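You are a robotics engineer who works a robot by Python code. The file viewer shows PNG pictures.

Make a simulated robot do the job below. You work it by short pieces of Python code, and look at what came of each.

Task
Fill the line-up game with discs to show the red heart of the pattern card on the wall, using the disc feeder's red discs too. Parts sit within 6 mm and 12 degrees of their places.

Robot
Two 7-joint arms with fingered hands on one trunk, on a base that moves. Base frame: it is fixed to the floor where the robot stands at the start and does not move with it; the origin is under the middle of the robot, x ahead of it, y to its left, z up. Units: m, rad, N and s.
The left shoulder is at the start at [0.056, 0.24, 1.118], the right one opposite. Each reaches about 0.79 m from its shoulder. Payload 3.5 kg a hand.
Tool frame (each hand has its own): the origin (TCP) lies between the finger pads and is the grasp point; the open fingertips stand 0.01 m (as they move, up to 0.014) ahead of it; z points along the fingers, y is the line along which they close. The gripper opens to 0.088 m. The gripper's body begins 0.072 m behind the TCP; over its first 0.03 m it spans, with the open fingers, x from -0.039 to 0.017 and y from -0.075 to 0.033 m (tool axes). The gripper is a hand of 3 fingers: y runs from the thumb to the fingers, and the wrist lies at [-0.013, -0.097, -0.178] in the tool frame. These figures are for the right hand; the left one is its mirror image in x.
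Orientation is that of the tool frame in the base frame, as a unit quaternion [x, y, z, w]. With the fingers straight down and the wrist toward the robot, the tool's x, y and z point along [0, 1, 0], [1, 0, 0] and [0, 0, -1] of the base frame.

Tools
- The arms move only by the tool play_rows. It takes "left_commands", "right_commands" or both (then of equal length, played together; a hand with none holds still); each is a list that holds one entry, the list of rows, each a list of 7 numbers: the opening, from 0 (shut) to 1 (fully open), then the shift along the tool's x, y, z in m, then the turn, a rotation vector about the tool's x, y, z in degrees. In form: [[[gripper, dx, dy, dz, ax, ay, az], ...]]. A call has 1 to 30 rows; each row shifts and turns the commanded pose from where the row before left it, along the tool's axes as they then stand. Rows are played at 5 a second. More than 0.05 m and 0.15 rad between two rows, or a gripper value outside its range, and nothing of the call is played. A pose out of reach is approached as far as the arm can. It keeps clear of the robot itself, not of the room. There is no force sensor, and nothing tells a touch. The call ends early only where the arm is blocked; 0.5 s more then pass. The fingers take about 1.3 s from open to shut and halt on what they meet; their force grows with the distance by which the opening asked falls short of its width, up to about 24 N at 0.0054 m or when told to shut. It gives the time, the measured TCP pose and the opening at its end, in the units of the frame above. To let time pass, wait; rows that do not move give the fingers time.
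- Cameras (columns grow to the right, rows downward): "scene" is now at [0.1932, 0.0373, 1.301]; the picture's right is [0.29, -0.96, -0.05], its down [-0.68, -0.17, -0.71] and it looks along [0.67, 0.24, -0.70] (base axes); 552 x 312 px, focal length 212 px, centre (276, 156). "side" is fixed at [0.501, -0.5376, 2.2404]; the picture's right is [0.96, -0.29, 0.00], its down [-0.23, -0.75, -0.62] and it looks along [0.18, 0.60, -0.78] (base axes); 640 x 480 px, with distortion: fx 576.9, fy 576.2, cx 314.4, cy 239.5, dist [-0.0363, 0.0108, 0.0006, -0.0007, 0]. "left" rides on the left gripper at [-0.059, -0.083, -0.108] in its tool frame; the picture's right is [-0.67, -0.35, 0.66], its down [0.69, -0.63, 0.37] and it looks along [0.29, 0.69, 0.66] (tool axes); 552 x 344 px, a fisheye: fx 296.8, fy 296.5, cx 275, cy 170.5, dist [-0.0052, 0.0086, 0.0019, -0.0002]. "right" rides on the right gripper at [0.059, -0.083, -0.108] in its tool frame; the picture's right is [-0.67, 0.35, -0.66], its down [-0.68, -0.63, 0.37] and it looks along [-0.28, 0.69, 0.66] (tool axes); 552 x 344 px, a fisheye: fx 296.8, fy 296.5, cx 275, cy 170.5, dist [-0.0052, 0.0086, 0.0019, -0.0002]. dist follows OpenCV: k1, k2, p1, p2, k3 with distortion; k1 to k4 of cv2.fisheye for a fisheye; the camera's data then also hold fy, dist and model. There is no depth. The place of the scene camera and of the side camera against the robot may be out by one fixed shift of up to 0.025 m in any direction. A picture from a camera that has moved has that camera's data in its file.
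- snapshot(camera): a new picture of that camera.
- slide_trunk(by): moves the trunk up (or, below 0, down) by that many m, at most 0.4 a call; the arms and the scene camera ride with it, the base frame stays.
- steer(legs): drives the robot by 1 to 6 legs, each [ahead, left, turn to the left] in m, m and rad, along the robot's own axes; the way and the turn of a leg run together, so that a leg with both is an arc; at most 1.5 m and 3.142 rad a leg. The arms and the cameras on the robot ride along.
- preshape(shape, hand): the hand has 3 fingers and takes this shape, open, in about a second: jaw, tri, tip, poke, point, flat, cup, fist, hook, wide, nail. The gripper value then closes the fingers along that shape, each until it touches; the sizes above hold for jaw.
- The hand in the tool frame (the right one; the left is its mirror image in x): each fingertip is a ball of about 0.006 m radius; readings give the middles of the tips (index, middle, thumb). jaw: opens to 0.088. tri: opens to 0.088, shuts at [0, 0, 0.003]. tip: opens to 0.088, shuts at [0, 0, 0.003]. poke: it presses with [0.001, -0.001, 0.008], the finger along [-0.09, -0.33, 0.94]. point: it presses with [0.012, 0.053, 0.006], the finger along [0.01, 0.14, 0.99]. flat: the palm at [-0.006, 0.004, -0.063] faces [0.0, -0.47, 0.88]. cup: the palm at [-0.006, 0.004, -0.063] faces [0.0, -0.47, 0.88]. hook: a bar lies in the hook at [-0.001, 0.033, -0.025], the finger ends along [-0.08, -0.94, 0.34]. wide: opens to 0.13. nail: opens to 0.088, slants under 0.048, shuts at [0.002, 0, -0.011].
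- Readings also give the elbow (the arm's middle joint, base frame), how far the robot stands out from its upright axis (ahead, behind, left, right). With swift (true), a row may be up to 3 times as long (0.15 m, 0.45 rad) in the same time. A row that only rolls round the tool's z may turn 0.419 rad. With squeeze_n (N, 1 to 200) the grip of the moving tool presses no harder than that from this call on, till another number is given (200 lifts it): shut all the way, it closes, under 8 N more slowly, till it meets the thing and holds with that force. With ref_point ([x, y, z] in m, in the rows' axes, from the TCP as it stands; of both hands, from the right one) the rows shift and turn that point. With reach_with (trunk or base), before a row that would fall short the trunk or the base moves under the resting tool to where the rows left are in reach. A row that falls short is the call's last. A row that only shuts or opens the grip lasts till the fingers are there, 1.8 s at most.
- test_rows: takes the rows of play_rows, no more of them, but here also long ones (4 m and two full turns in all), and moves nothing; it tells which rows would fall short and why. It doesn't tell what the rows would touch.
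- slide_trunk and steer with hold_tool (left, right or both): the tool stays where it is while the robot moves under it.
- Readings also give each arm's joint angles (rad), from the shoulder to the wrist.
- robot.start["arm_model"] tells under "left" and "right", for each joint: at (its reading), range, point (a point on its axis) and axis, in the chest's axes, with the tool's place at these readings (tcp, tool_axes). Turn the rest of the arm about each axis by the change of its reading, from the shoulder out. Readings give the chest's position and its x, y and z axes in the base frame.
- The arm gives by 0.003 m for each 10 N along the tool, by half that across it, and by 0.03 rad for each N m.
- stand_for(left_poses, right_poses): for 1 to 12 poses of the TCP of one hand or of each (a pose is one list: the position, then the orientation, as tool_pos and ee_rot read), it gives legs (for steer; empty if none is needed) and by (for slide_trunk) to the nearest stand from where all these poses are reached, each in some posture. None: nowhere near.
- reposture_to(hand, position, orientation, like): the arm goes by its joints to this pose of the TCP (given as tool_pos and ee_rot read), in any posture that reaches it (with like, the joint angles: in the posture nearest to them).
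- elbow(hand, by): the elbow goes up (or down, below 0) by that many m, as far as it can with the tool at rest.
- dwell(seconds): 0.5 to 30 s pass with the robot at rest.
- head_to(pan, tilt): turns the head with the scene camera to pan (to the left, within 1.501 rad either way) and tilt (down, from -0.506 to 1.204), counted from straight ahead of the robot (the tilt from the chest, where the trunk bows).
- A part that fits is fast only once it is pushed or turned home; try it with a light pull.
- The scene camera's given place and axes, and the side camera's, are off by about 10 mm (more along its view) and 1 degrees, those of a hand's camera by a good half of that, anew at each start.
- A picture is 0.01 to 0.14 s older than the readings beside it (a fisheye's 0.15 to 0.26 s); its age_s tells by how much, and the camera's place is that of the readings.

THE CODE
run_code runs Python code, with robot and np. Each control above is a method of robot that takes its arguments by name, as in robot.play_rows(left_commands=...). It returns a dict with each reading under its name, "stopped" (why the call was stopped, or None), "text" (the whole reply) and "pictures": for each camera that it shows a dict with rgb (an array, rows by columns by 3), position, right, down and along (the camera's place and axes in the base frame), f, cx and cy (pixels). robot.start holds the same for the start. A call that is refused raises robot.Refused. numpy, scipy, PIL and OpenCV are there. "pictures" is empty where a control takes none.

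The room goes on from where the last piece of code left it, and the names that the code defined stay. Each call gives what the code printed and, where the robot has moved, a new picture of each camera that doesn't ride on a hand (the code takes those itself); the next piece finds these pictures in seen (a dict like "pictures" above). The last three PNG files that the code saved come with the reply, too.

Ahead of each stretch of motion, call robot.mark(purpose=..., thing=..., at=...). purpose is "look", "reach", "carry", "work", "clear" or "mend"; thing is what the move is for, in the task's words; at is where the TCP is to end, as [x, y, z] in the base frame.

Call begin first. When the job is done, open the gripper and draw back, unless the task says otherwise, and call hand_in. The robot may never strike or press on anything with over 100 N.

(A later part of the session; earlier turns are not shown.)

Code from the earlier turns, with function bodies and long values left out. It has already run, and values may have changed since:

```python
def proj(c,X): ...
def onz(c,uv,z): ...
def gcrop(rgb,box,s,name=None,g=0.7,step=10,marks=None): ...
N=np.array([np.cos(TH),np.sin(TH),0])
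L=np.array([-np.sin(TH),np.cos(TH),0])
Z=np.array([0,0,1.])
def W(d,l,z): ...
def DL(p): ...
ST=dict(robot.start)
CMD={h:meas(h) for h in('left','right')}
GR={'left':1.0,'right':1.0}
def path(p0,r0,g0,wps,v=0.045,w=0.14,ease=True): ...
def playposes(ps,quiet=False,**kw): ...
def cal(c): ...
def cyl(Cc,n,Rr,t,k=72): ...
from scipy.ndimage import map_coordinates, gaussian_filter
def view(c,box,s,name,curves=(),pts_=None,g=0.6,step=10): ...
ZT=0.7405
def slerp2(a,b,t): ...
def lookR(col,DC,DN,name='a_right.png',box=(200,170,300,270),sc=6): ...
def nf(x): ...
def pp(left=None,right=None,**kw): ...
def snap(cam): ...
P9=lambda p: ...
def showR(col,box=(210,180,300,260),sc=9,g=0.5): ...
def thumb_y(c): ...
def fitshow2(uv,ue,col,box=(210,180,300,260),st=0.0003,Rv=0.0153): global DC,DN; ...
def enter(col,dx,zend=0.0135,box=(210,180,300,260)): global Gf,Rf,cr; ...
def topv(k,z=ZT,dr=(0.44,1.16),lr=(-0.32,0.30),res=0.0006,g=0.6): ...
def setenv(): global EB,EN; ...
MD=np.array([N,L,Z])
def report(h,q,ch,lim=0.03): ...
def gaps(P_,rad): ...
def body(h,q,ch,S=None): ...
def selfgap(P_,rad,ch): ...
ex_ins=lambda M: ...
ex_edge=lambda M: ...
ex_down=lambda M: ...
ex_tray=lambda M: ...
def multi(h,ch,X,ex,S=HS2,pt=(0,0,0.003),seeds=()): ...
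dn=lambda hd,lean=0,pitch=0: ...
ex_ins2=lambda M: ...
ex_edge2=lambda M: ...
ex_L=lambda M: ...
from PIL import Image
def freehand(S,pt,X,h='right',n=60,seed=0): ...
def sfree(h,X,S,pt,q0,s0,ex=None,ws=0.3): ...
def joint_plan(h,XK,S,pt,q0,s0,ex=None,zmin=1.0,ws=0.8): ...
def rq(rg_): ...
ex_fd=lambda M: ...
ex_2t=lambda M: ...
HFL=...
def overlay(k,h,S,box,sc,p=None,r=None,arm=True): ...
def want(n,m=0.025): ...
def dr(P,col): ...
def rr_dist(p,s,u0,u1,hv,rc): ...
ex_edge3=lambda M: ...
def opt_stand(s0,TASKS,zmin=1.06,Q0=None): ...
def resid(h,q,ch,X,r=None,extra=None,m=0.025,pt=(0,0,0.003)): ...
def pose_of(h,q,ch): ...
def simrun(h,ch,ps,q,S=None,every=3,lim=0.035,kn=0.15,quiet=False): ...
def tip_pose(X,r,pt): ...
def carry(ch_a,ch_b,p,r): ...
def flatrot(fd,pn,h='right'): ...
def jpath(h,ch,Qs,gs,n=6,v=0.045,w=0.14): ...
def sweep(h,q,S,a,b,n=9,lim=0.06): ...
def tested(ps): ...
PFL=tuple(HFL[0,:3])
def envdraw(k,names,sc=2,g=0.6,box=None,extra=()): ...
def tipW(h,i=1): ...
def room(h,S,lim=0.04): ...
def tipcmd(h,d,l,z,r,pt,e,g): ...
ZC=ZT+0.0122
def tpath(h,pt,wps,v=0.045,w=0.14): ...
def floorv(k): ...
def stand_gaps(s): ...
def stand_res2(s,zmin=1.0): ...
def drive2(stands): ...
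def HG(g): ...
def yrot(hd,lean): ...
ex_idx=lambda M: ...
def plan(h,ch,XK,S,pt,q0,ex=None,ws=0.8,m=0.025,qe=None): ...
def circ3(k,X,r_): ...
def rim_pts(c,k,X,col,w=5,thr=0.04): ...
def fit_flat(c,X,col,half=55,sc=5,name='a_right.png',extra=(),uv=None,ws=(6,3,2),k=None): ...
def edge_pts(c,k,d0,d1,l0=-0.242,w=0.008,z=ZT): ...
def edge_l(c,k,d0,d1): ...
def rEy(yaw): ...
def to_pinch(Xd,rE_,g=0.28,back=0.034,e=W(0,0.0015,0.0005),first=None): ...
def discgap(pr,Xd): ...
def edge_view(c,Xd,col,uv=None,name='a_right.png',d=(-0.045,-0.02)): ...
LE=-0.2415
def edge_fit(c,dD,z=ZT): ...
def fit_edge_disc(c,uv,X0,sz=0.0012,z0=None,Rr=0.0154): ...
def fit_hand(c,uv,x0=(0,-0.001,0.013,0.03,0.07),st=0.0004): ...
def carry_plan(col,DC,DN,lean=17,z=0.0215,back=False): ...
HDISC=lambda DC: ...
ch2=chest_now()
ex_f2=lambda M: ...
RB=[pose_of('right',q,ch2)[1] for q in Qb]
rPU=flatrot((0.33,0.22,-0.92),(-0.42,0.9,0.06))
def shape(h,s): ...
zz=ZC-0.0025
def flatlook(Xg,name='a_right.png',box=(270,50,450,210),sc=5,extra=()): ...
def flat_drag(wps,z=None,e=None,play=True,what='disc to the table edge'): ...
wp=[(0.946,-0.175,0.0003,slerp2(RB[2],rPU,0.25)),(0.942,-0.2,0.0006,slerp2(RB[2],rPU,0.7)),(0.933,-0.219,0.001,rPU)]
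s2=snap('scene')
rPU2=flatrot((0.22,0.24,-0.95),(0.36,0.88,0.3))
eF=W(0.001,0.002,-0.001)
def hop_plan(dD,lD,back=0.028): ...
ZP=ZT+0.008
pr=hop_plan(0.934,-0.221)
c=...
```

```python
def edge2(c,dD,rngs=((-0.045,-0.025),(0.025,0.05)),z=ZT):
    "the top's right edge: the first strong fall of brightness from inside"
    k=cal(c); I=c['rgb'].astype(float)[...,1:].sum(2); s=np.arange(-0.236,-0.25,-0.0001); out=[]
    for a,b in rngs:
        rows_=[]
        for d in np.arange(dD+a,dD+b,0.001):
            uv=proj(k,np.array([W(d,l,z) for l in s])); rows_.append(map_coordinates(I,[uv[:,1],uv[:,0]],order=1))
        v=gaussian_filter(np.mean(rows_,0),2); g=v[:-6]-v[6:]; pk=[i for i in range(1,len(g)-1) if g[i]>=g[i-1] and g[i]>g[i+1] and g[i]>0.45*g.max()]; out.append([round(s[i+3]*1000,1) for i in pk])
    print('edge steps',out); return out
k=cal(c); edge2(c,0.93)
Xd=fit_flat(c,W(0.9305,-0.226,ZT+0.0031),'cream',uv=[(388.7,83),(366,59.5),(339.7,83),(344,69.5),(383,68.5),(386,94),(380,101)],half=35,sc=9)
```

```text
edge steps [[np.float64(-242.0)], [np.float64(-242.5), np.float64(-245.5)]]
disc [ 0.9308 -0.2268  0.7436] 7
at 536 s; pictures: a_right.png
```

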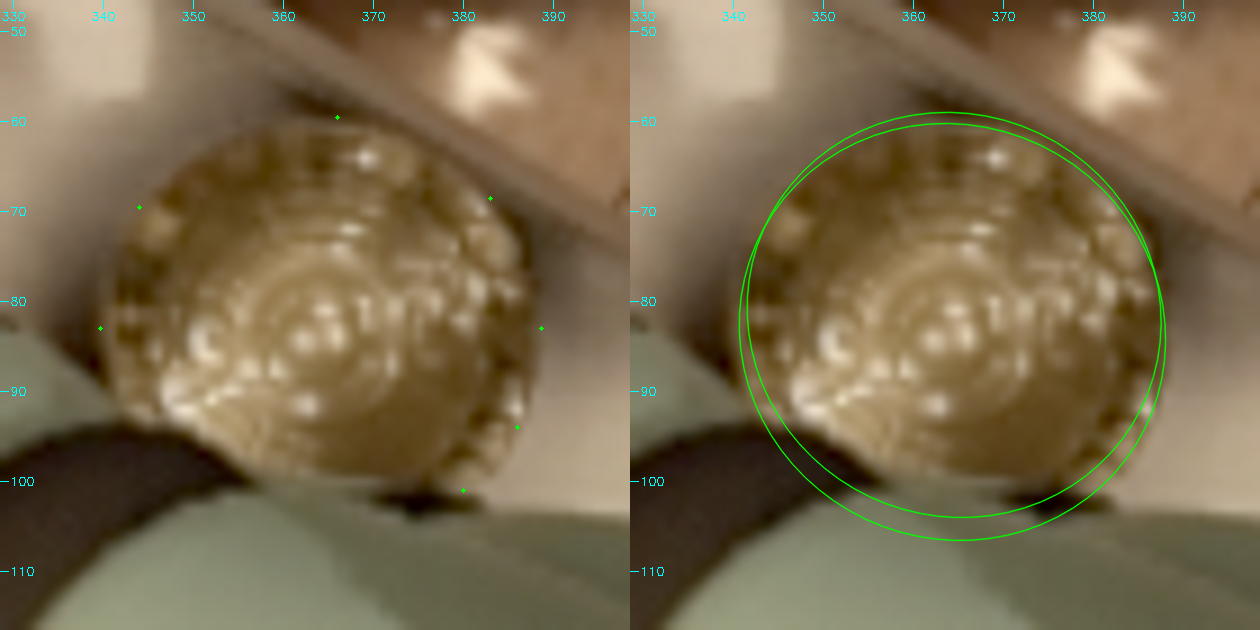

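```python
def push(Dl,Dd=0.0,what='disc to the table edge'):
    p0,r0=CMD['right']; g=GR['right']; ds=[]; x=abs(Dl)
    for back in(0.03,0.02,0.012,0.006,0.002,0,0,0):
        if x-back>0.001: ds.append(x-back)
    pr=[(p0-a*L+Dd*min(1,2*a/x)*N,r0,g) for a in ds]; robot.mark(purpose='carry',thing=what,at=[float(a) for a in pr[-1][0]]); pp(right=pr)
cP=c; push(0.0228,-0.001,'cream disc to the table edge'); c=snap('right'); tw=tipW('right'); print('tip',DL(tw).round(4),c['tips'][1]); edge2(c,0.93)
Xg=np.r_[(tw-0.0215*L)[:2],ZT+0.0031]; Xq=fit_flat(c,Xg,'cream',uv=[],half=35,sc=9,extra=[np.array([W(a,-0.2423,ZT) for a in(0.9,0.96)])])
```

```text
right n 7 t 538.2 dlz [ 0.9454 -0.1861  0.8318] err mm [-0.1  1.5 -2.2] deg [-0.08 -0.24 -0.07] open 0.0 j [ 0.44  1.36 -0.51  1.26  2.14 -0.72  2.42]
tip [ 0.9328 -0.215   0.7465] [-0.0089  0.0891 -0.0159]
edge steps [[np.float64(-241.5)], [np.float64(-241.0), np.float64(-246.9)]]
disc [ 0.9328 -0.2365  0.7436] 0
at 538 s; pictures: scene, side, a_right.png
```

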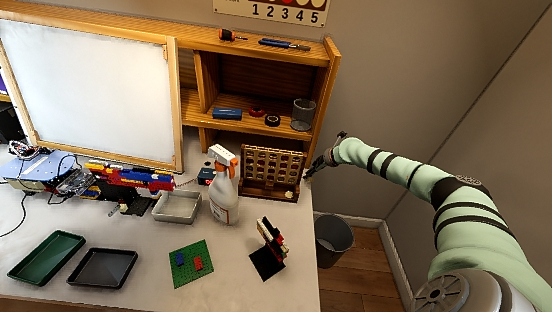

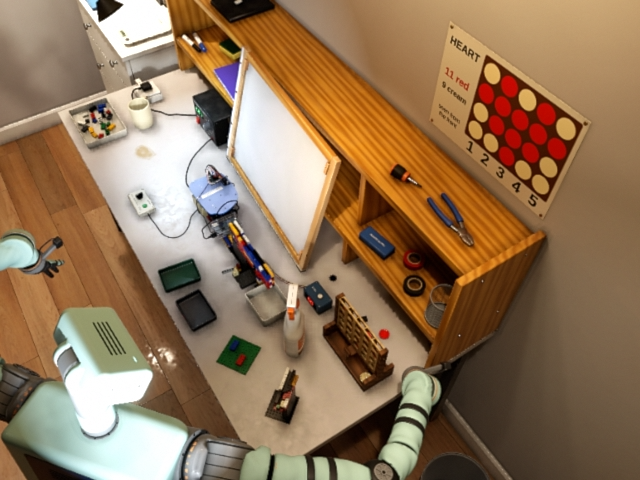

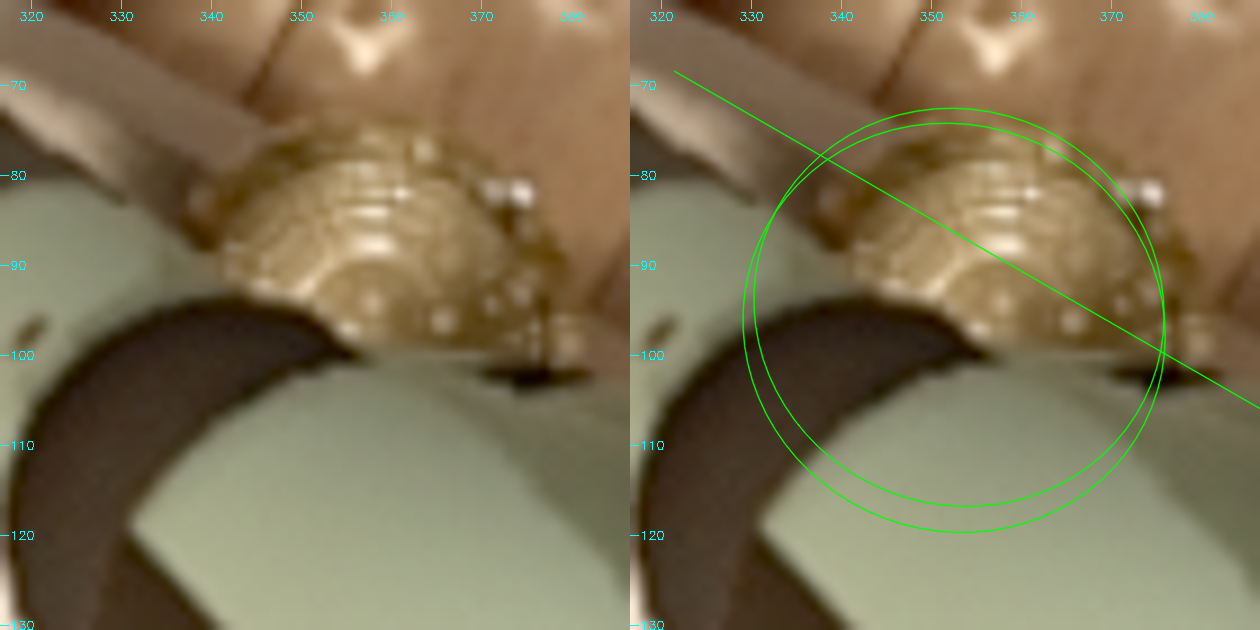

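```python
Xd=fit_flat(c,Xg,'cream',uv=[(337.5,83),(344,77),(350,74.2),(358,73),(365,74.5),(371,78),(376,81.8),(380,90),(382,98)],half=35,sc=9,extra=[np.array([W(a,-0.2413,ZT) for a in(0.9,0.96)])]); print(DL(onz(cal(c),np.array([358.,96.5]),ZT+0.0055)))
```

```text
disc [ 0.9297 -0.2379  0.7436] 9
[ 0.9298 -0.2388  0.746 ]
at 538 s; pictures: a_right.png
```

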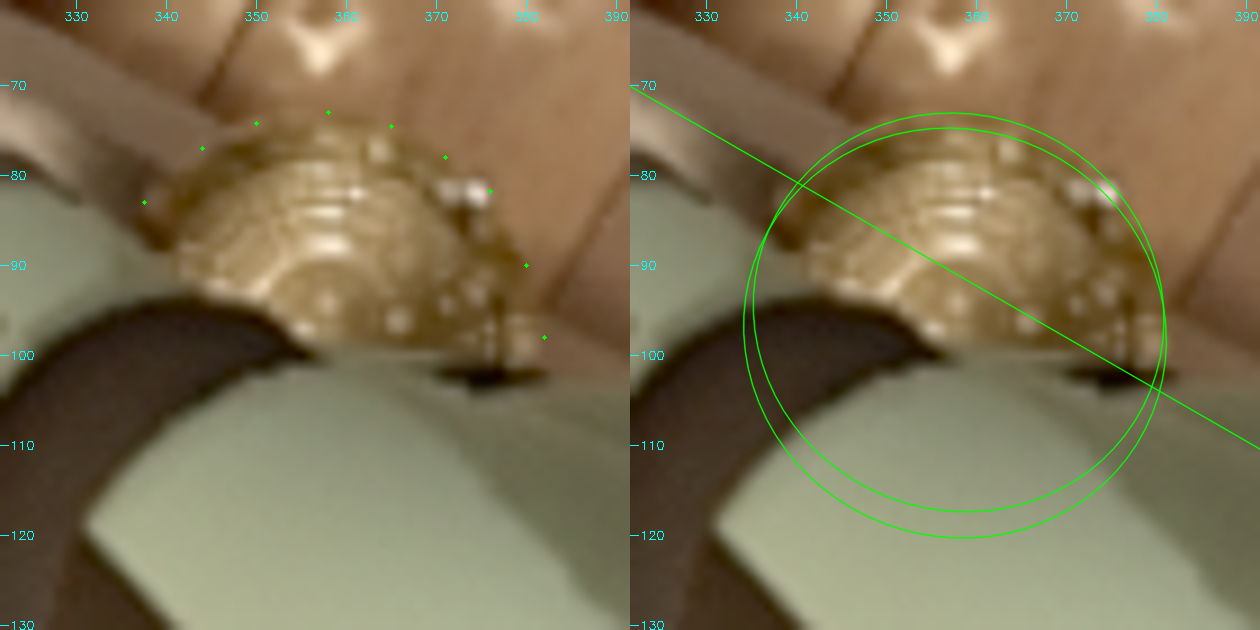

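```python
def axes_h(r_): zE=r_.apply([0,0,1]); zE[2]=0; zE/=np.linalg.norm(zE); return zE,np.cross(zE,Z)*np.sign(np.cross(zE,Z)@r_.apply([1,0,0]))
def back_pinch_plan(Xd,rE_,e=W(0.0005,0.0018,-0.001),short=0.0045,g=0.28):
    p0,r0=CMD['right']; zE,xE=axes_h(rE_); T=np.r_[Xd[:2],ZT+0.0031+0.0012]-0.012*zE+0.0025*xE-e
    w=[(T-0.02*zE+0.075*Z-0.004*N,slerp2(r0,rE_,0.7),0.45),(T-0.034*zE+0.028*Z,rE_,g),(T-0.027*zE+0.002*Z,rE_,g,0.02),(T-short*zE,rE_,g,0.012)]
    pr=path(p0,r0,GR['right'],w); return pr+pr[-1:]*3
p0,r0=CMD['right']; pr=[(p0+0.004*L+0.002*Z,r0,1.0),(p0+0.004*L+0.016*Z-0.002*N,r0,1.0)]
robot.mark(purpose='reach',thing='cream disc at the table edge',at=[float(a) for a in Xd-0.012*L])
pp(right=pr); shape('right','tip'); rE2=rEy(25); pr=back_pinch_plan(Xd,rE2); print(discgap(pr,Xd)); Q=simrun('right',ch2,pr,ST['right_joint angles'],HG(0.4),every=2,kn=0.05)
```

```text
right n 2 t 539.0 dlz [ 0.9429 -0.1815  0.8481] err mm [-0.6  2.2 -1.9] deg [-0.08 -0.24 -0.07] open 0.0 j [ 0.44  1.4  -0.52  1.31  2.13 -0.71  2.48]
tip None 539.9 [[-0.0005, 0.0499, 0.0015], [-0.0066, -0.0019, -0.038], [0.0098, -0.0427, 0.003]] [-0.2  2.1 -2.2]
[(45, 52), (46, 54), (34, 44), (23, 31), (19, 25), (12, 16), (6, 4), (6, 4), (6, 4), (6, 4)]
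0 tcp [ 0.929 -0.224  0.845] q [ 0.25  1.42 -0.38  1.33  2.3  -0.7   2.31] elbow [ 0.6  -0.48  1.06] 
2 tcp [ 0.913 -0.278  0.8  ] q [ 0.07  1.26 -0.18  1.18  2.47 -0.84  2.05] elbow [ 0.57 -0.5   1.02] 
4 tcp [ 0.915 -0.276  0.748] q [ 0.18  1.09 -0.16  0.97  2.43 -0.94  1.95] elbow [ 0.57 -0.47  0.97] 
6 tcp [ 0.925 -0.256  0.746] q [ 0.25  1.05 -0.16  0.94  2.36 -0.94  1.99] elbow [ 0.58 -0.45  0.97] 
8 tcp [ 0.925 -0.256  0.746] q [ 0.24  1.03 -0.13  0.94  2.32 -0.96  2.01] elbow [ 0.58 -0.45  0.96] 
9 tcp [ 0.925 -0.256  0.746] q [ 0.24  1.03 -0.11  0.94  2.31 -0.97  2.01] elbow [ 0.58 -0.45  0.96] 
least room {}
at 540 s; pictures: scene, side
```

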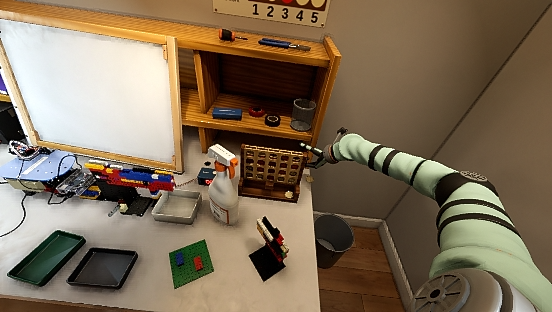

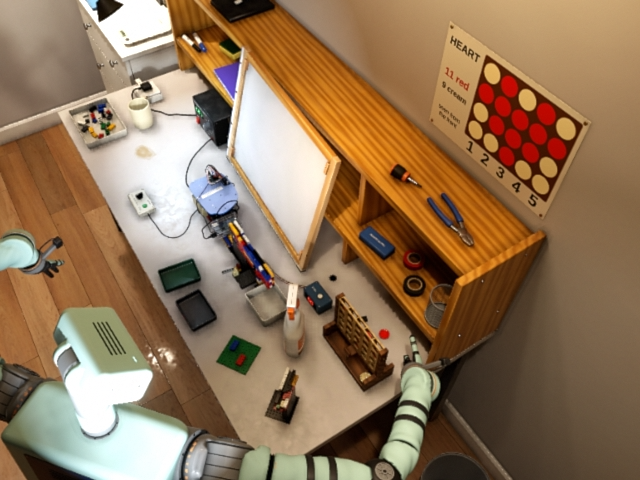

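```python
def pre_look(Xd):
    c=snap('right'); k=cal(c); print('tips',c['tips'][[0,2]].tolist(),'expected in tool',(c['tr'].inv().apply(Xd-c['tp'])*1000).round(1))
    Image.fromarray(np.hstack([gcrop(c['rgb'],(205,180,295,260),9,None,g=0.5),view(k,(205,180,295,260),9,None,curves=list(cyl(Xd,Z,0.0156,0.0062))+[np.array([W(a,LE,ZT) for a in DL(Xd)[0]+np.array([-0.03,0.03])])],g=0.5)])).save('a_right.png'); return c
if tested({'right':pr}):
    robot.mark(purpose='reach',thing='cream disc at the table edge',at=[float(a) for a in pr[-1][0]])
    pp(right=pr,squeeze_n=10); c=pre_look(Xd)
```

```text
right n 10 t 542.3 dlz [ 0.9235 -0.254   0.7435] err mm [-1.   1.7 -2.3] deg [0.18 0.26 0.05] open 0.0259 j [ 0.24  1.09 -0.25  0.95  2.46 -0.9   1.94]
tips [[-0.0004, 0.0179, 0.0036], [-0.0001, -0.0189, 0.0018]] expected in tool [-1.2 -1.1 17.2]
at 542 s; pictures: scene, side, a_right.png
```

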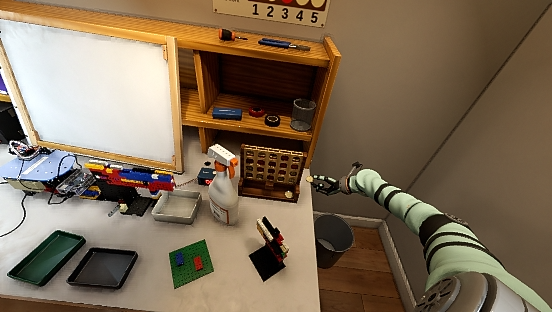

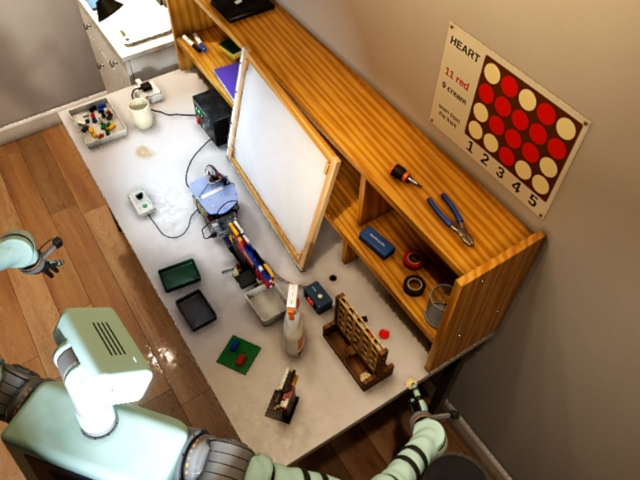

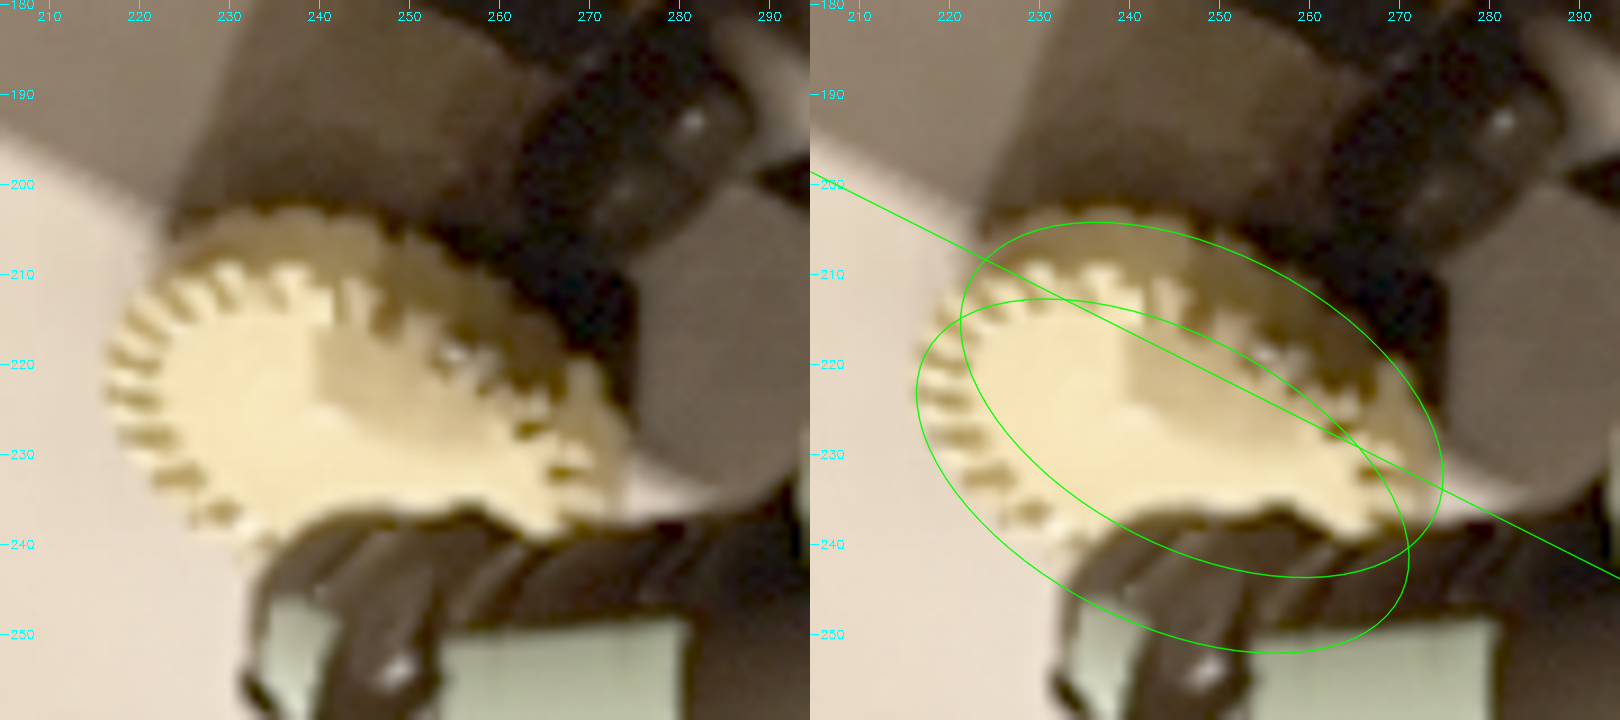

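```python
def do_pinch(adv,up=0.0,side=0.0,what='disc at the table edge'):
    p0,r0=CMD['right']; zE,xE=axes_h(r0); p1=p0+adv*zE+up*Z+side*xE
    robot.mark(purpose='reach',thing=what,at=[float(a) for a in p1])
    playposes({'right':[(p1,r0,0.22),(p1,r0,0.0),(p1,r0,0.0)]},squeeze_n=6); c=snap('right'); print(c['tips'][[0,2]].tolist(),thumb_y(c))
    gcrop(c['rgb'],(210,180,300,260),9,'a_right.png',g=0.5,step=0); return c
c=do_pinch(0.0038,0.0006,0.0008,'cream disc at the table edge')
```

```text
right n 3 t 544.6 dlz [ 0.925  -0.2532  0.7451] err mm [-1.9 -0.5 -1.3] deg [0.02 0.1  0.04] open 0.0012 j [ 0.26  1.09 -0.25  0.95  2.45 -0.89  1.95]
[[0.0009, 0.0068, 0.0041], [0.0009, -0.0083, 0.0031]] -0.008541690140845071
at 545 s; pictures: scene, side, a_right.png
```

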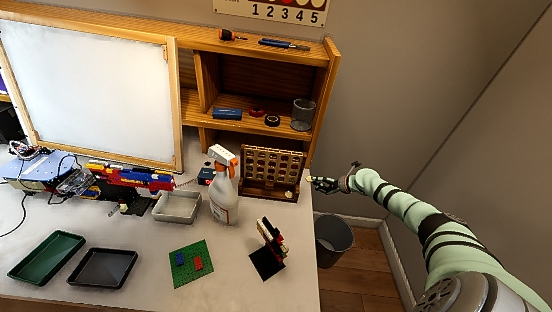

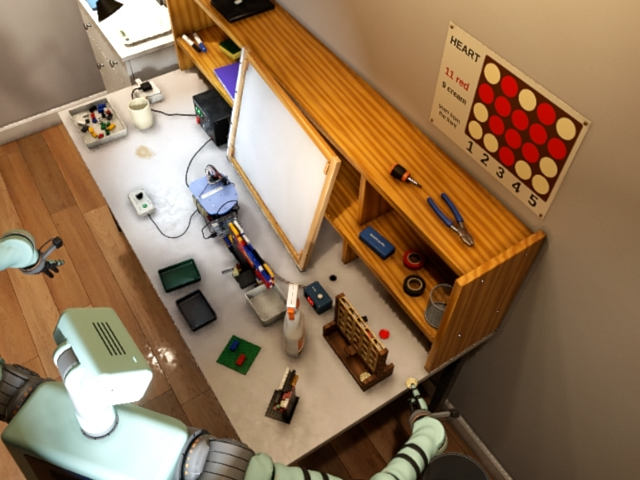

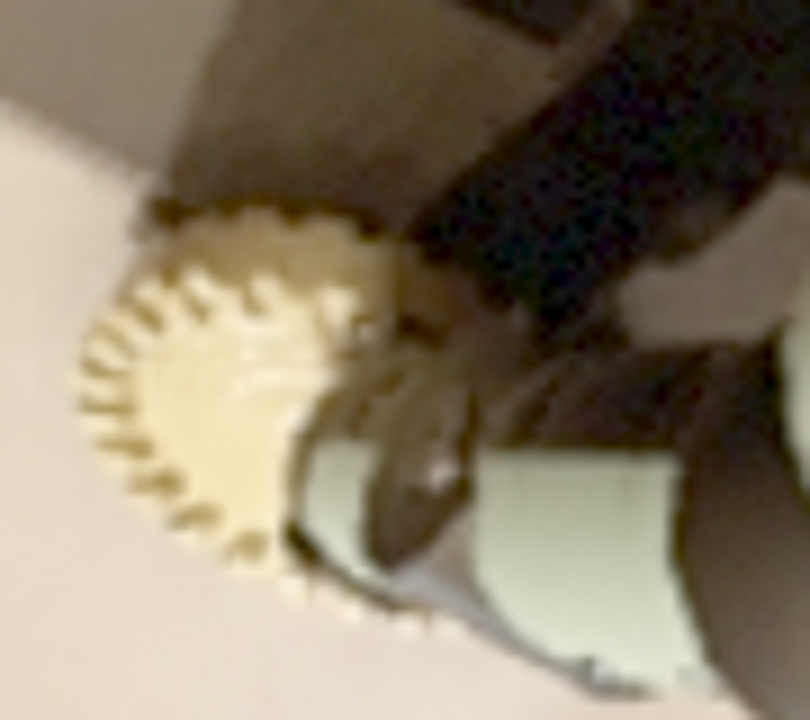

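```python
DC,DN=fit_hand(c,P9([(76,385),(85,340),(125,275),(175,228),(225,208),(280,205),(340,215),(390,235),(88,435),(120,490),(165,535),(225,575),(310,608),(420,632)]))
DNn=nf([0,0,0,0.03,0.11]); col=1; pr=carry_plan(col,DC,DNn,lean=22,back=True); Q=simrun('right',ch2,pr,ST['right_joint angles'],HDISC(DC),every=2,kn=0.05)
print([int(1000*gaps(*body('right',q,ch2)[2:])[:,EN.index('grid')].min()) for q in Q])
```

```text
[-0.2 -1.8 13.4] [0.044 0.997 0.065] [-0.1  0.3 -0.2 -0.4  0.2  0.3  0.2 -0.4 -0.2  0.1  0.3  0.2 -0.3 -0.1  0.1] normal [ 0.04 -0.01 -1.  ]
0 tcp [ 0.927 -0.255  0.752] q [ 0.26  1.09 -0.23  0.95  2.43 -0.91  1.97] elbow [ 0.58 -0.45  0.97] 
2 tcp [ 0.926 -0.244  0.811] q [ 0.2   1.26 -0.22  1.18  2.31 -0.86  2.08] elbow [ 0.59 -0.48  1.02] 
4 tcp [ 0.925 -0.243  0.87 ] q [ 0.16  1.42 -0.18  1.32  2.22 -0.88  2.08] elbow [ 0.59 -0.49  1.07] 
6 tcp [ 0.922 -0.24   0.915] q [ 0.15  1.54 -0.14  1.41  2.14 -0.91  2.03] elbow [ 0.59 -0.5   1.1 ] 
8 tcp [ 0.91  -0.234  0.956] q [ 0.06  1.68 -0.06  1.52  2.06 -0.9   1.98] elbow [ 0.59 -0.5   1.15] 
10 tcp [ 0.894 -0.224  0.981] q [-0.13  1.81  0.11  1.63  1.95 -0.85  1.93] elbow [ 0.58 -0.5   1.18] 
12 tcp [ 0.879 -0.192  0.987] q [-0.24  2.05  0.08  1.75  1.8  -0.64  1.94] elbow [ 0.59 -0.46  1.24] 
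14 tcp [ 0.864 -0.13   0.991] q [-0.45  2.35  0.21  1.81  1.5  -0.5   2.19] elbow [ 0.59 -0.39  1.29] 
16 tcp [ 0.859 -0.065  0.987] q [-0.64  2.54  0.4   1.75  1.36 -0.57  2.36] elbow [ 0.6  -0.33  1.3 ] 
17 tcp [ 0.857 -0.031  0.979] q [-0.8   2.55  0.61  1.69  1.34 -0.69  2.36] elbow [ 0.62 -0.32  1.28] e 0.0105
18 tcp [ 0.857 -0.016  0.969] q [-0.91  2.55  0.75  1.66  1.28 -0.77  2.36] elbow [ 0.63 -0.31  1.27] e 0.0141
19 tcp [ 0.857 -0.016  0.958] q [-0.98  2.55  0.81  1.65  1.24 -0.79  2.38] elbow [ 0.63 -0.31  1.26] e 0.0085
20 tcp [ 0.857 -0.016  0.958] q [-0.99  2.55  0.83  1.65  1.24 -0.8   2.37] elbow [ 0.63 -0.31  1.25] e 0.0041
21 tcp [ 0.857 -0.016  0.958] q [-1.    2.55  0.84  1.65  1.24 -0.81  2.37] elbow [ 0.63 -0.31  1.25] e 0.0024
least room {'table': (34, 3, 1), 'grid': (0, 0, 21)}
[68, 65, 58, 57, 55, 54, 50, 44, 40, 40, 39, 35, 32, 33, 33, 33, 29, 21, 12, 0, 0, 0]
at 545 s; pictures: a_right.png
```

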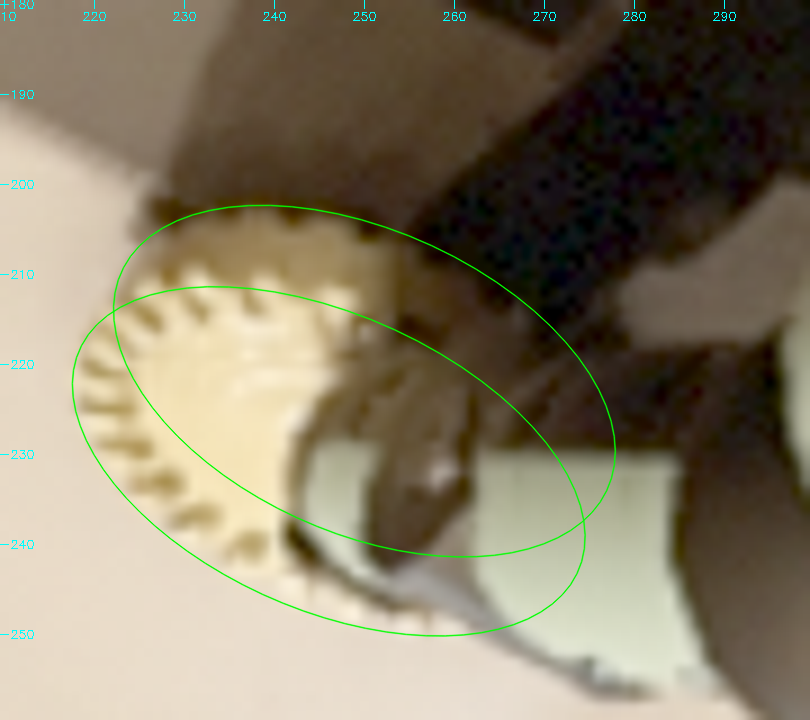

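```python
for col_,lean in((1,32),(1,42),(3,30),(5,26)):
    pr=carry_plan(col_,DC,DNn,lean=lean,back=True); Q=simrun('right',ch2,pr,ST['right_joint angles'],HDISC(DC),quiet=True,kn=0.05); print(col_,lean,Q[-1].round(2),report('right',Q[-1],ch2,0.03),tested({'right':pr}))
```

```text
least room {'table': (34, 3, 1), 'grid': (-1, 0, 20)}
1 32 [-0.96  2.51  0.73  1.71  0.94 -0.64  2.67] q [-0.96  2.51  0.73  1.71  0.94 -0.64  2.67] z [ 0.11  0.52 -0.84] y [ 0.99 -0.09  0.08] {'grid': (-1, 0)} True
least room {'table': (34, 3, 1), 'grid': (-1, 0, 19)}
1 42 [-1.1   2.42  0.85  1.74  0.62 -0.59  2.94] q [-1.1   2.42  0.85  1.74  0.62 -0.59  2.94] z [ 0.11  0.66 -0.74] y [ 0.99 -0.1   0.06] {'grid': (-1, 0)} True
least room {'table': (34, 3, 1), 'grid': (-1, 0, 17)}
3 30 [-0.8   2.33  0.54  1.84  0.88 -0.59  2.58] q [-0.8   2.33  0.54  1.84  0.88 -0.59  2.58] z [ 0.11  0.49 -0.86] y [ 0.99 -0.09  0.08] {'grid': (0, 0)} True
least room {'table': (34, 3, 1), 'grid': (0, 0, 19)}
5 26 [-0.51  2.12  0.27  1.92  0.98 -0.61  2.28] q [-0.51  2.12  0.27  1.92  0.98 -0.61  2.28] z [ 0.11  0.43 -0.89] y [ 0.99 -0.08  0.09] {'grid': (0, 0)} True
at 545 s; pictures: scene, side
```

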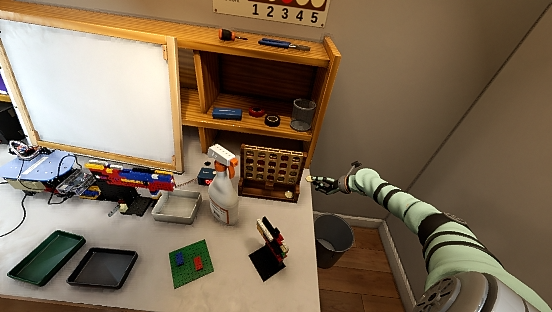

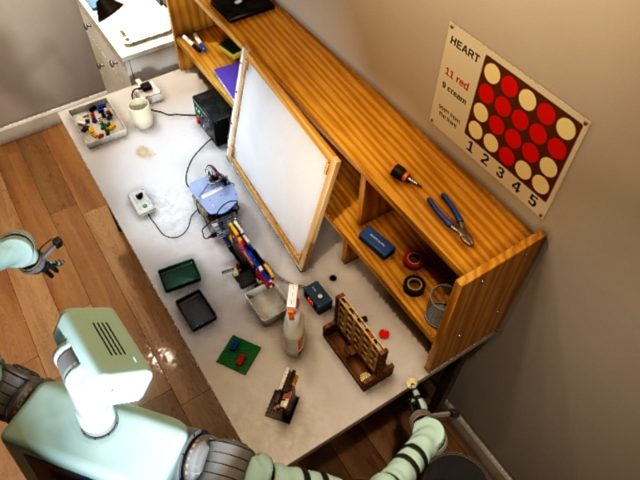

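```python
col=5; DN=DNn; pr=carry_plan(col,DC,DN,lean=20,back=True,z=0.0205)
robot.mark(purpose='carry',thing='cream disc to column 5',at=[float(a) for a in pr[-1][0]])
pp(right=pr,squeeze_n=6); cr,Gf,Rf,p=lookR(col,DC,DN,name=None); showR(col,g=0.5); print(cr['tips'][[0,2]].tolist(),thumb_y(cr))
```

```text
right n 20 t 549.5 dlz [ 0.8552 -0.1604  0.9543] err mm [-1.7  3.  -2.4] deg [-0.09  0.04  0.1 ] open 0.0029 j [-0.48  2.22  0.22  1.93  1.06 -0.65  2.26]
game fit: off mm [-1.   1.4 -0.3] rot deg [ 0.02  0.   -0.05] n 329 rms 0.3
disc vs mouth mm [ 0.3 -0.4 18.4] yaw,tilt deg [-0.1  0.1]
tips in game [[8.1, -3.7, 28.7], [-8.0, -4.3, 29.3]]
[[0.0004, 0.0071, 0.0035], [-0.0004, -0.0088, 0.001]] -0.008571679999999991
at 550 s; pictures: scene, side, a_right.png
```

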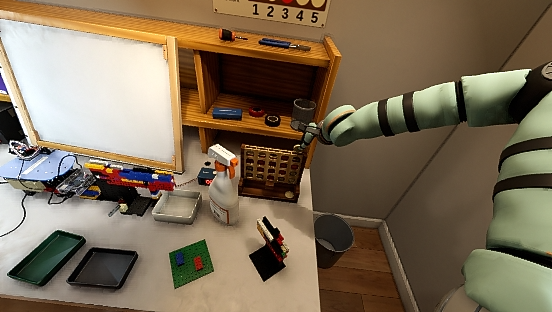

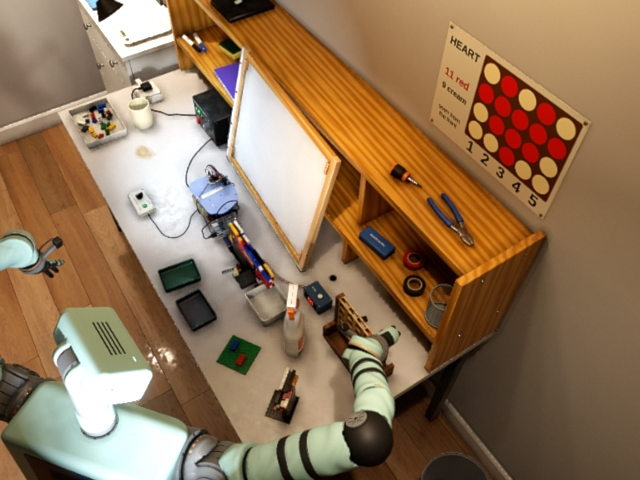

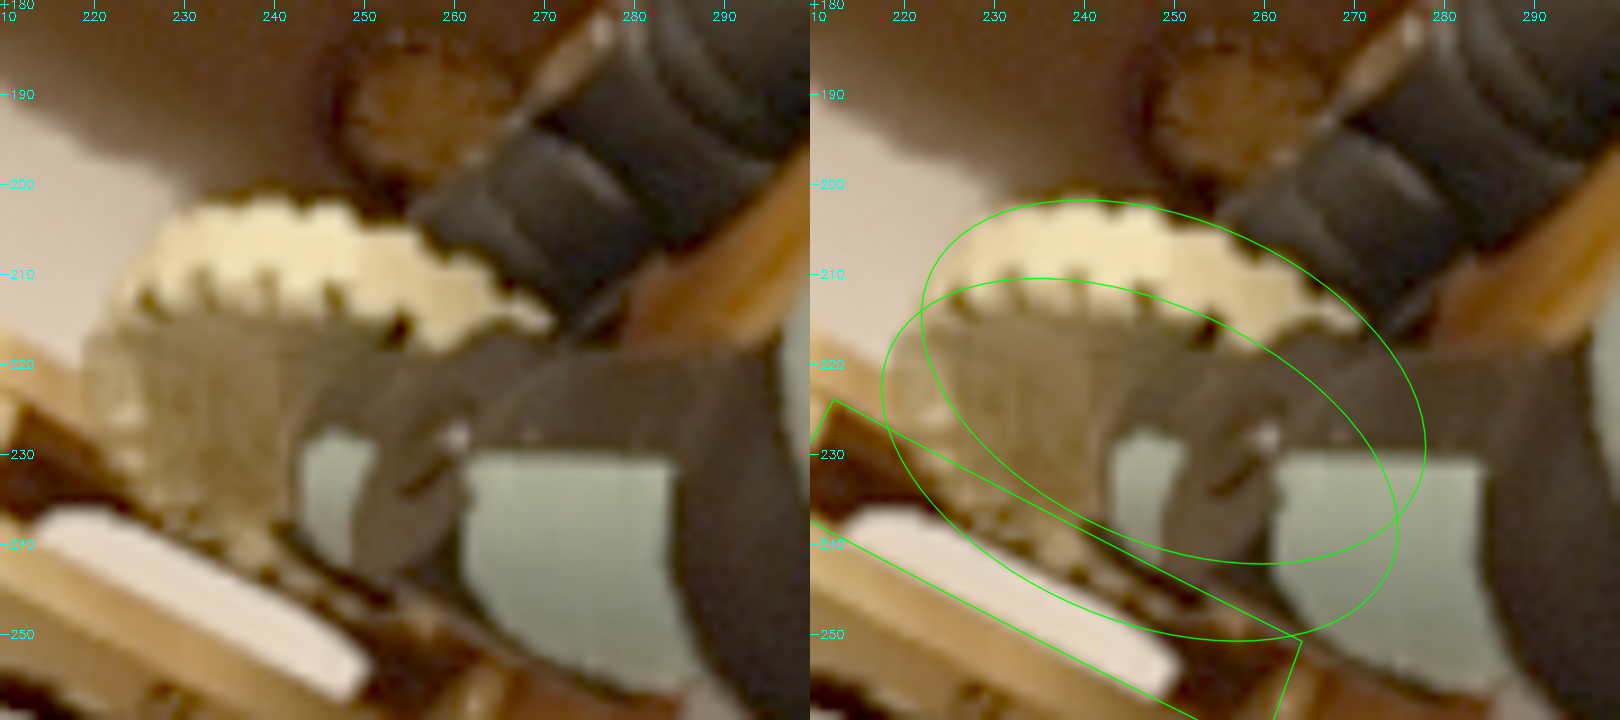

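```python
fitshow2(P9([(80,380),(84,335),(115,285),(150,232),(185,205),(230,200),(275,196),(335,200),(405,224),(470,256),(540,305),(90,430),(115,485),(150,525),(215,562),(270,590),(335,622),(420,640)]),P9([(148,288),(202,268),(268,268),(333,283),(400,312)]),col)
```

```text
thumb y -8.6 mid -1.3
0.0156 [ 0.1 -1.9 12.6] [0.011 0.997 0.073] 6.2 [-0.4  0.1 -0.1  0.   0.5 -0.3 -0.2  0.1 -0.2 -0.3 -0.1 -0.2  0.6  0.7 -0.5 -0.7 -0.   0.3  0.2  0.3  0.5  0.5  0.3  0.1]
disc vs mouth mm [ 0.1 -0.4 19.2] yaw,tilt deg [-1.8  1.6]
lowest points [array([ 3.7, -0.5,  3.7]), array([-2.5, -0.3,  3.5])]
0.0153 [ 0.4 -2.1 12.4] [0.004 0.996 0.087] 6.2 [-0.4  0.2 -0.   0.1  0.5 -0.4 -0.3  0.  -0.3 -0.2  0.1 -0.2  0.5  0.6 -0.5 -0.8  0.1  0.5  0.3  0.2  0.4  0.4  0.2 -0. ]
disc vs mouth mm [-0.  -0.1 19.5] yaw,tilt deg [-1.9  0.8]
lowest points [array([ 3.3, -0.2,  3.9]), array([-2.9, -0. ,  3.8])]
tips in game [[8.1, -3.7, 28.7], [-8.0, -4.3, 29.3]]
at 550 s; pictures: a_right.png
```

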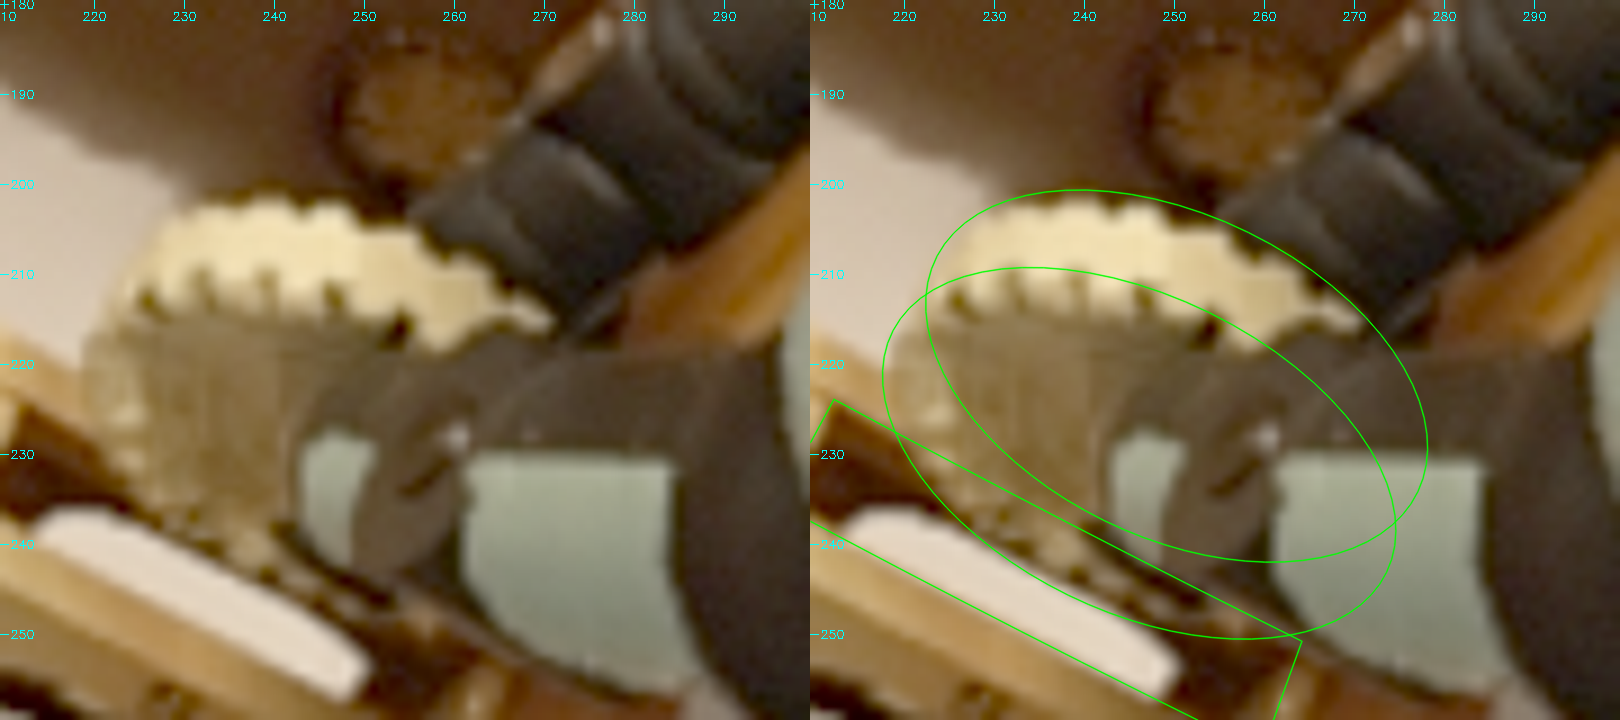

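```python
p=enter(col,-0.0014,zend=0.0128)
```

```text
disc vs mouth mm [-0.  -0.1 19.5] yaw,tilt deg [-1.9  0.8]
right n 5 t 550.9 dlz [ 0.8542 -0.1625  0.9477] err mm [-1.2  0.8 -2.4] deg [-0.09  0.04  0.1 ] open 0.0029 j [-0.51  2.21  0.24  1.93  1.03 -0.65  2.29]
game fit: off mm [-0.2 -0.1 -0.6] rot deg [ 0.01  0.   -0.03] n 306 rms 0.31
disc vs mouth mm [-1.8 -0.8 13.1] yaw,tilt deg [-1.9  0.8]
[[0.0004, 0.0071, 0.0035], [-0.0004, -0.0088, 0.001]] -0.00857471456061578
at 551 s; pictures: scene, side, a_right.png
```

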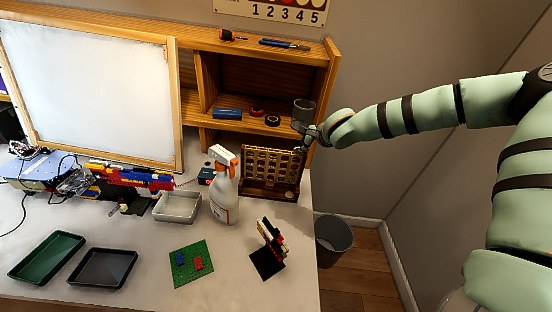

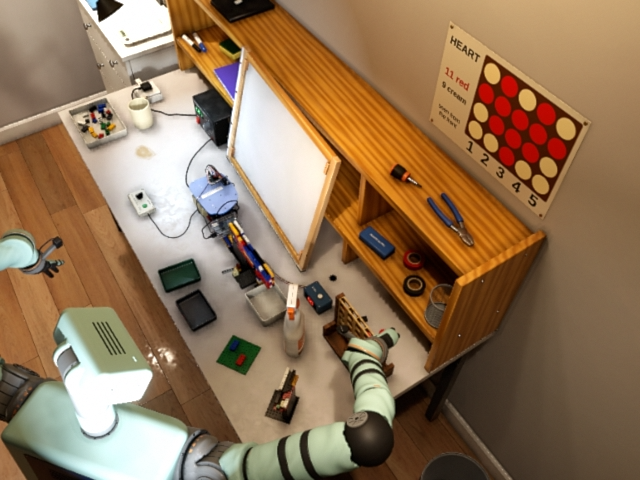

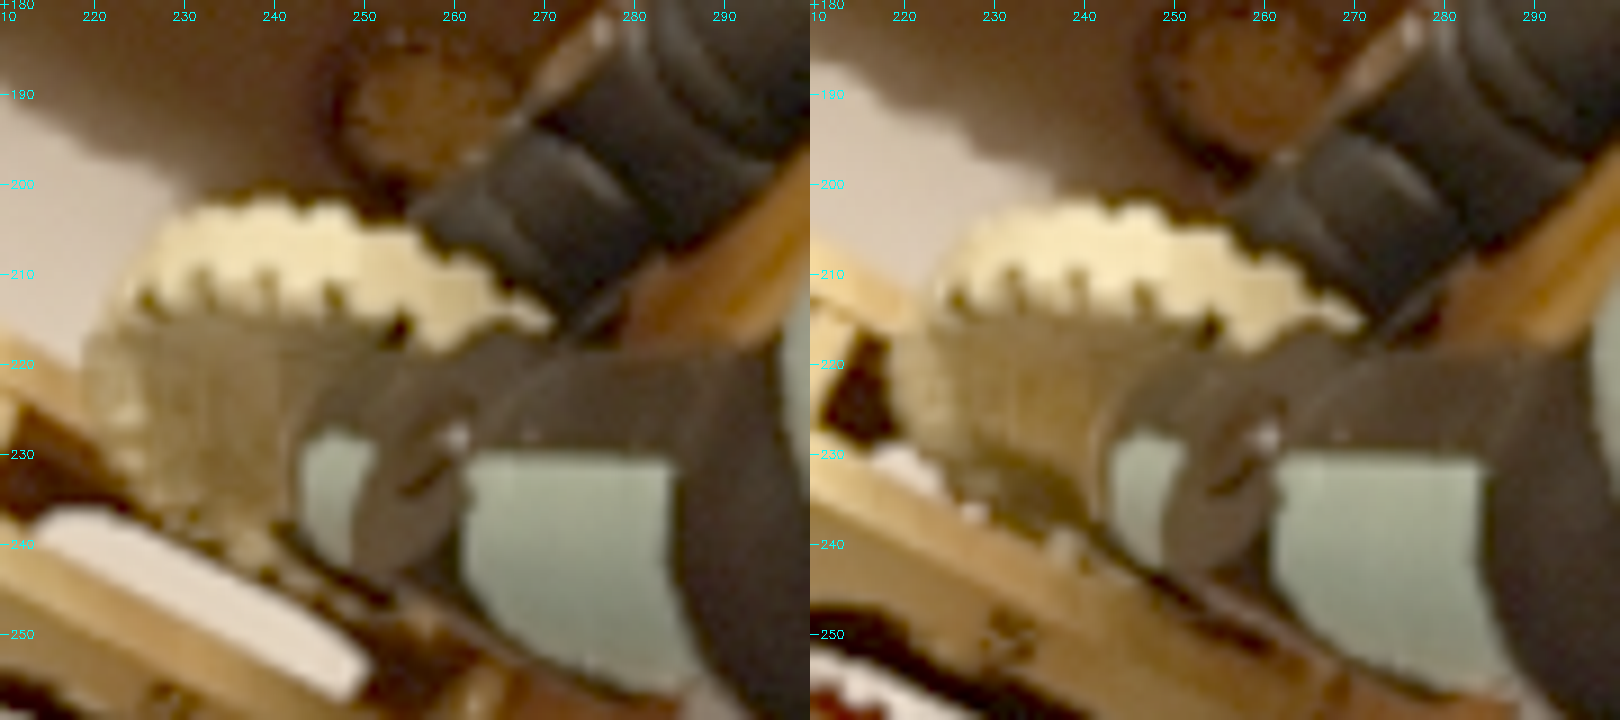

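```python
p=enter(col,0.0,zend=0.007)
```

```text
disc vs mouth mm [-1.8 -0.8 13.1] yaw,tilt deg [-1.9  0.8]
right n 4 t 552.2 dlz [ 0.8545 -0.1622  0.9433] err mm [-0.9  0.6 -0.7] deg [-0.09  0.04  0.1 ] open 0.0008 j [-0.54  2.22  0.26  1.93  1.   -0.65  2.32]
game fit: off mm [0.1 0.2 0.4] rot deg [ 0.02  0.   -0.06] n 306 rms 0.28
disc vs mouth mm [-1.9 -0.7  7.8] yaw,tilt deg [-1.9  0.8]
[[0.0012, 0.0074, 0.004], [0.0, -0.0075, 0.0038]] -0.007015068493150679
at 553 s; pictures: scene, side, a_right.png
```

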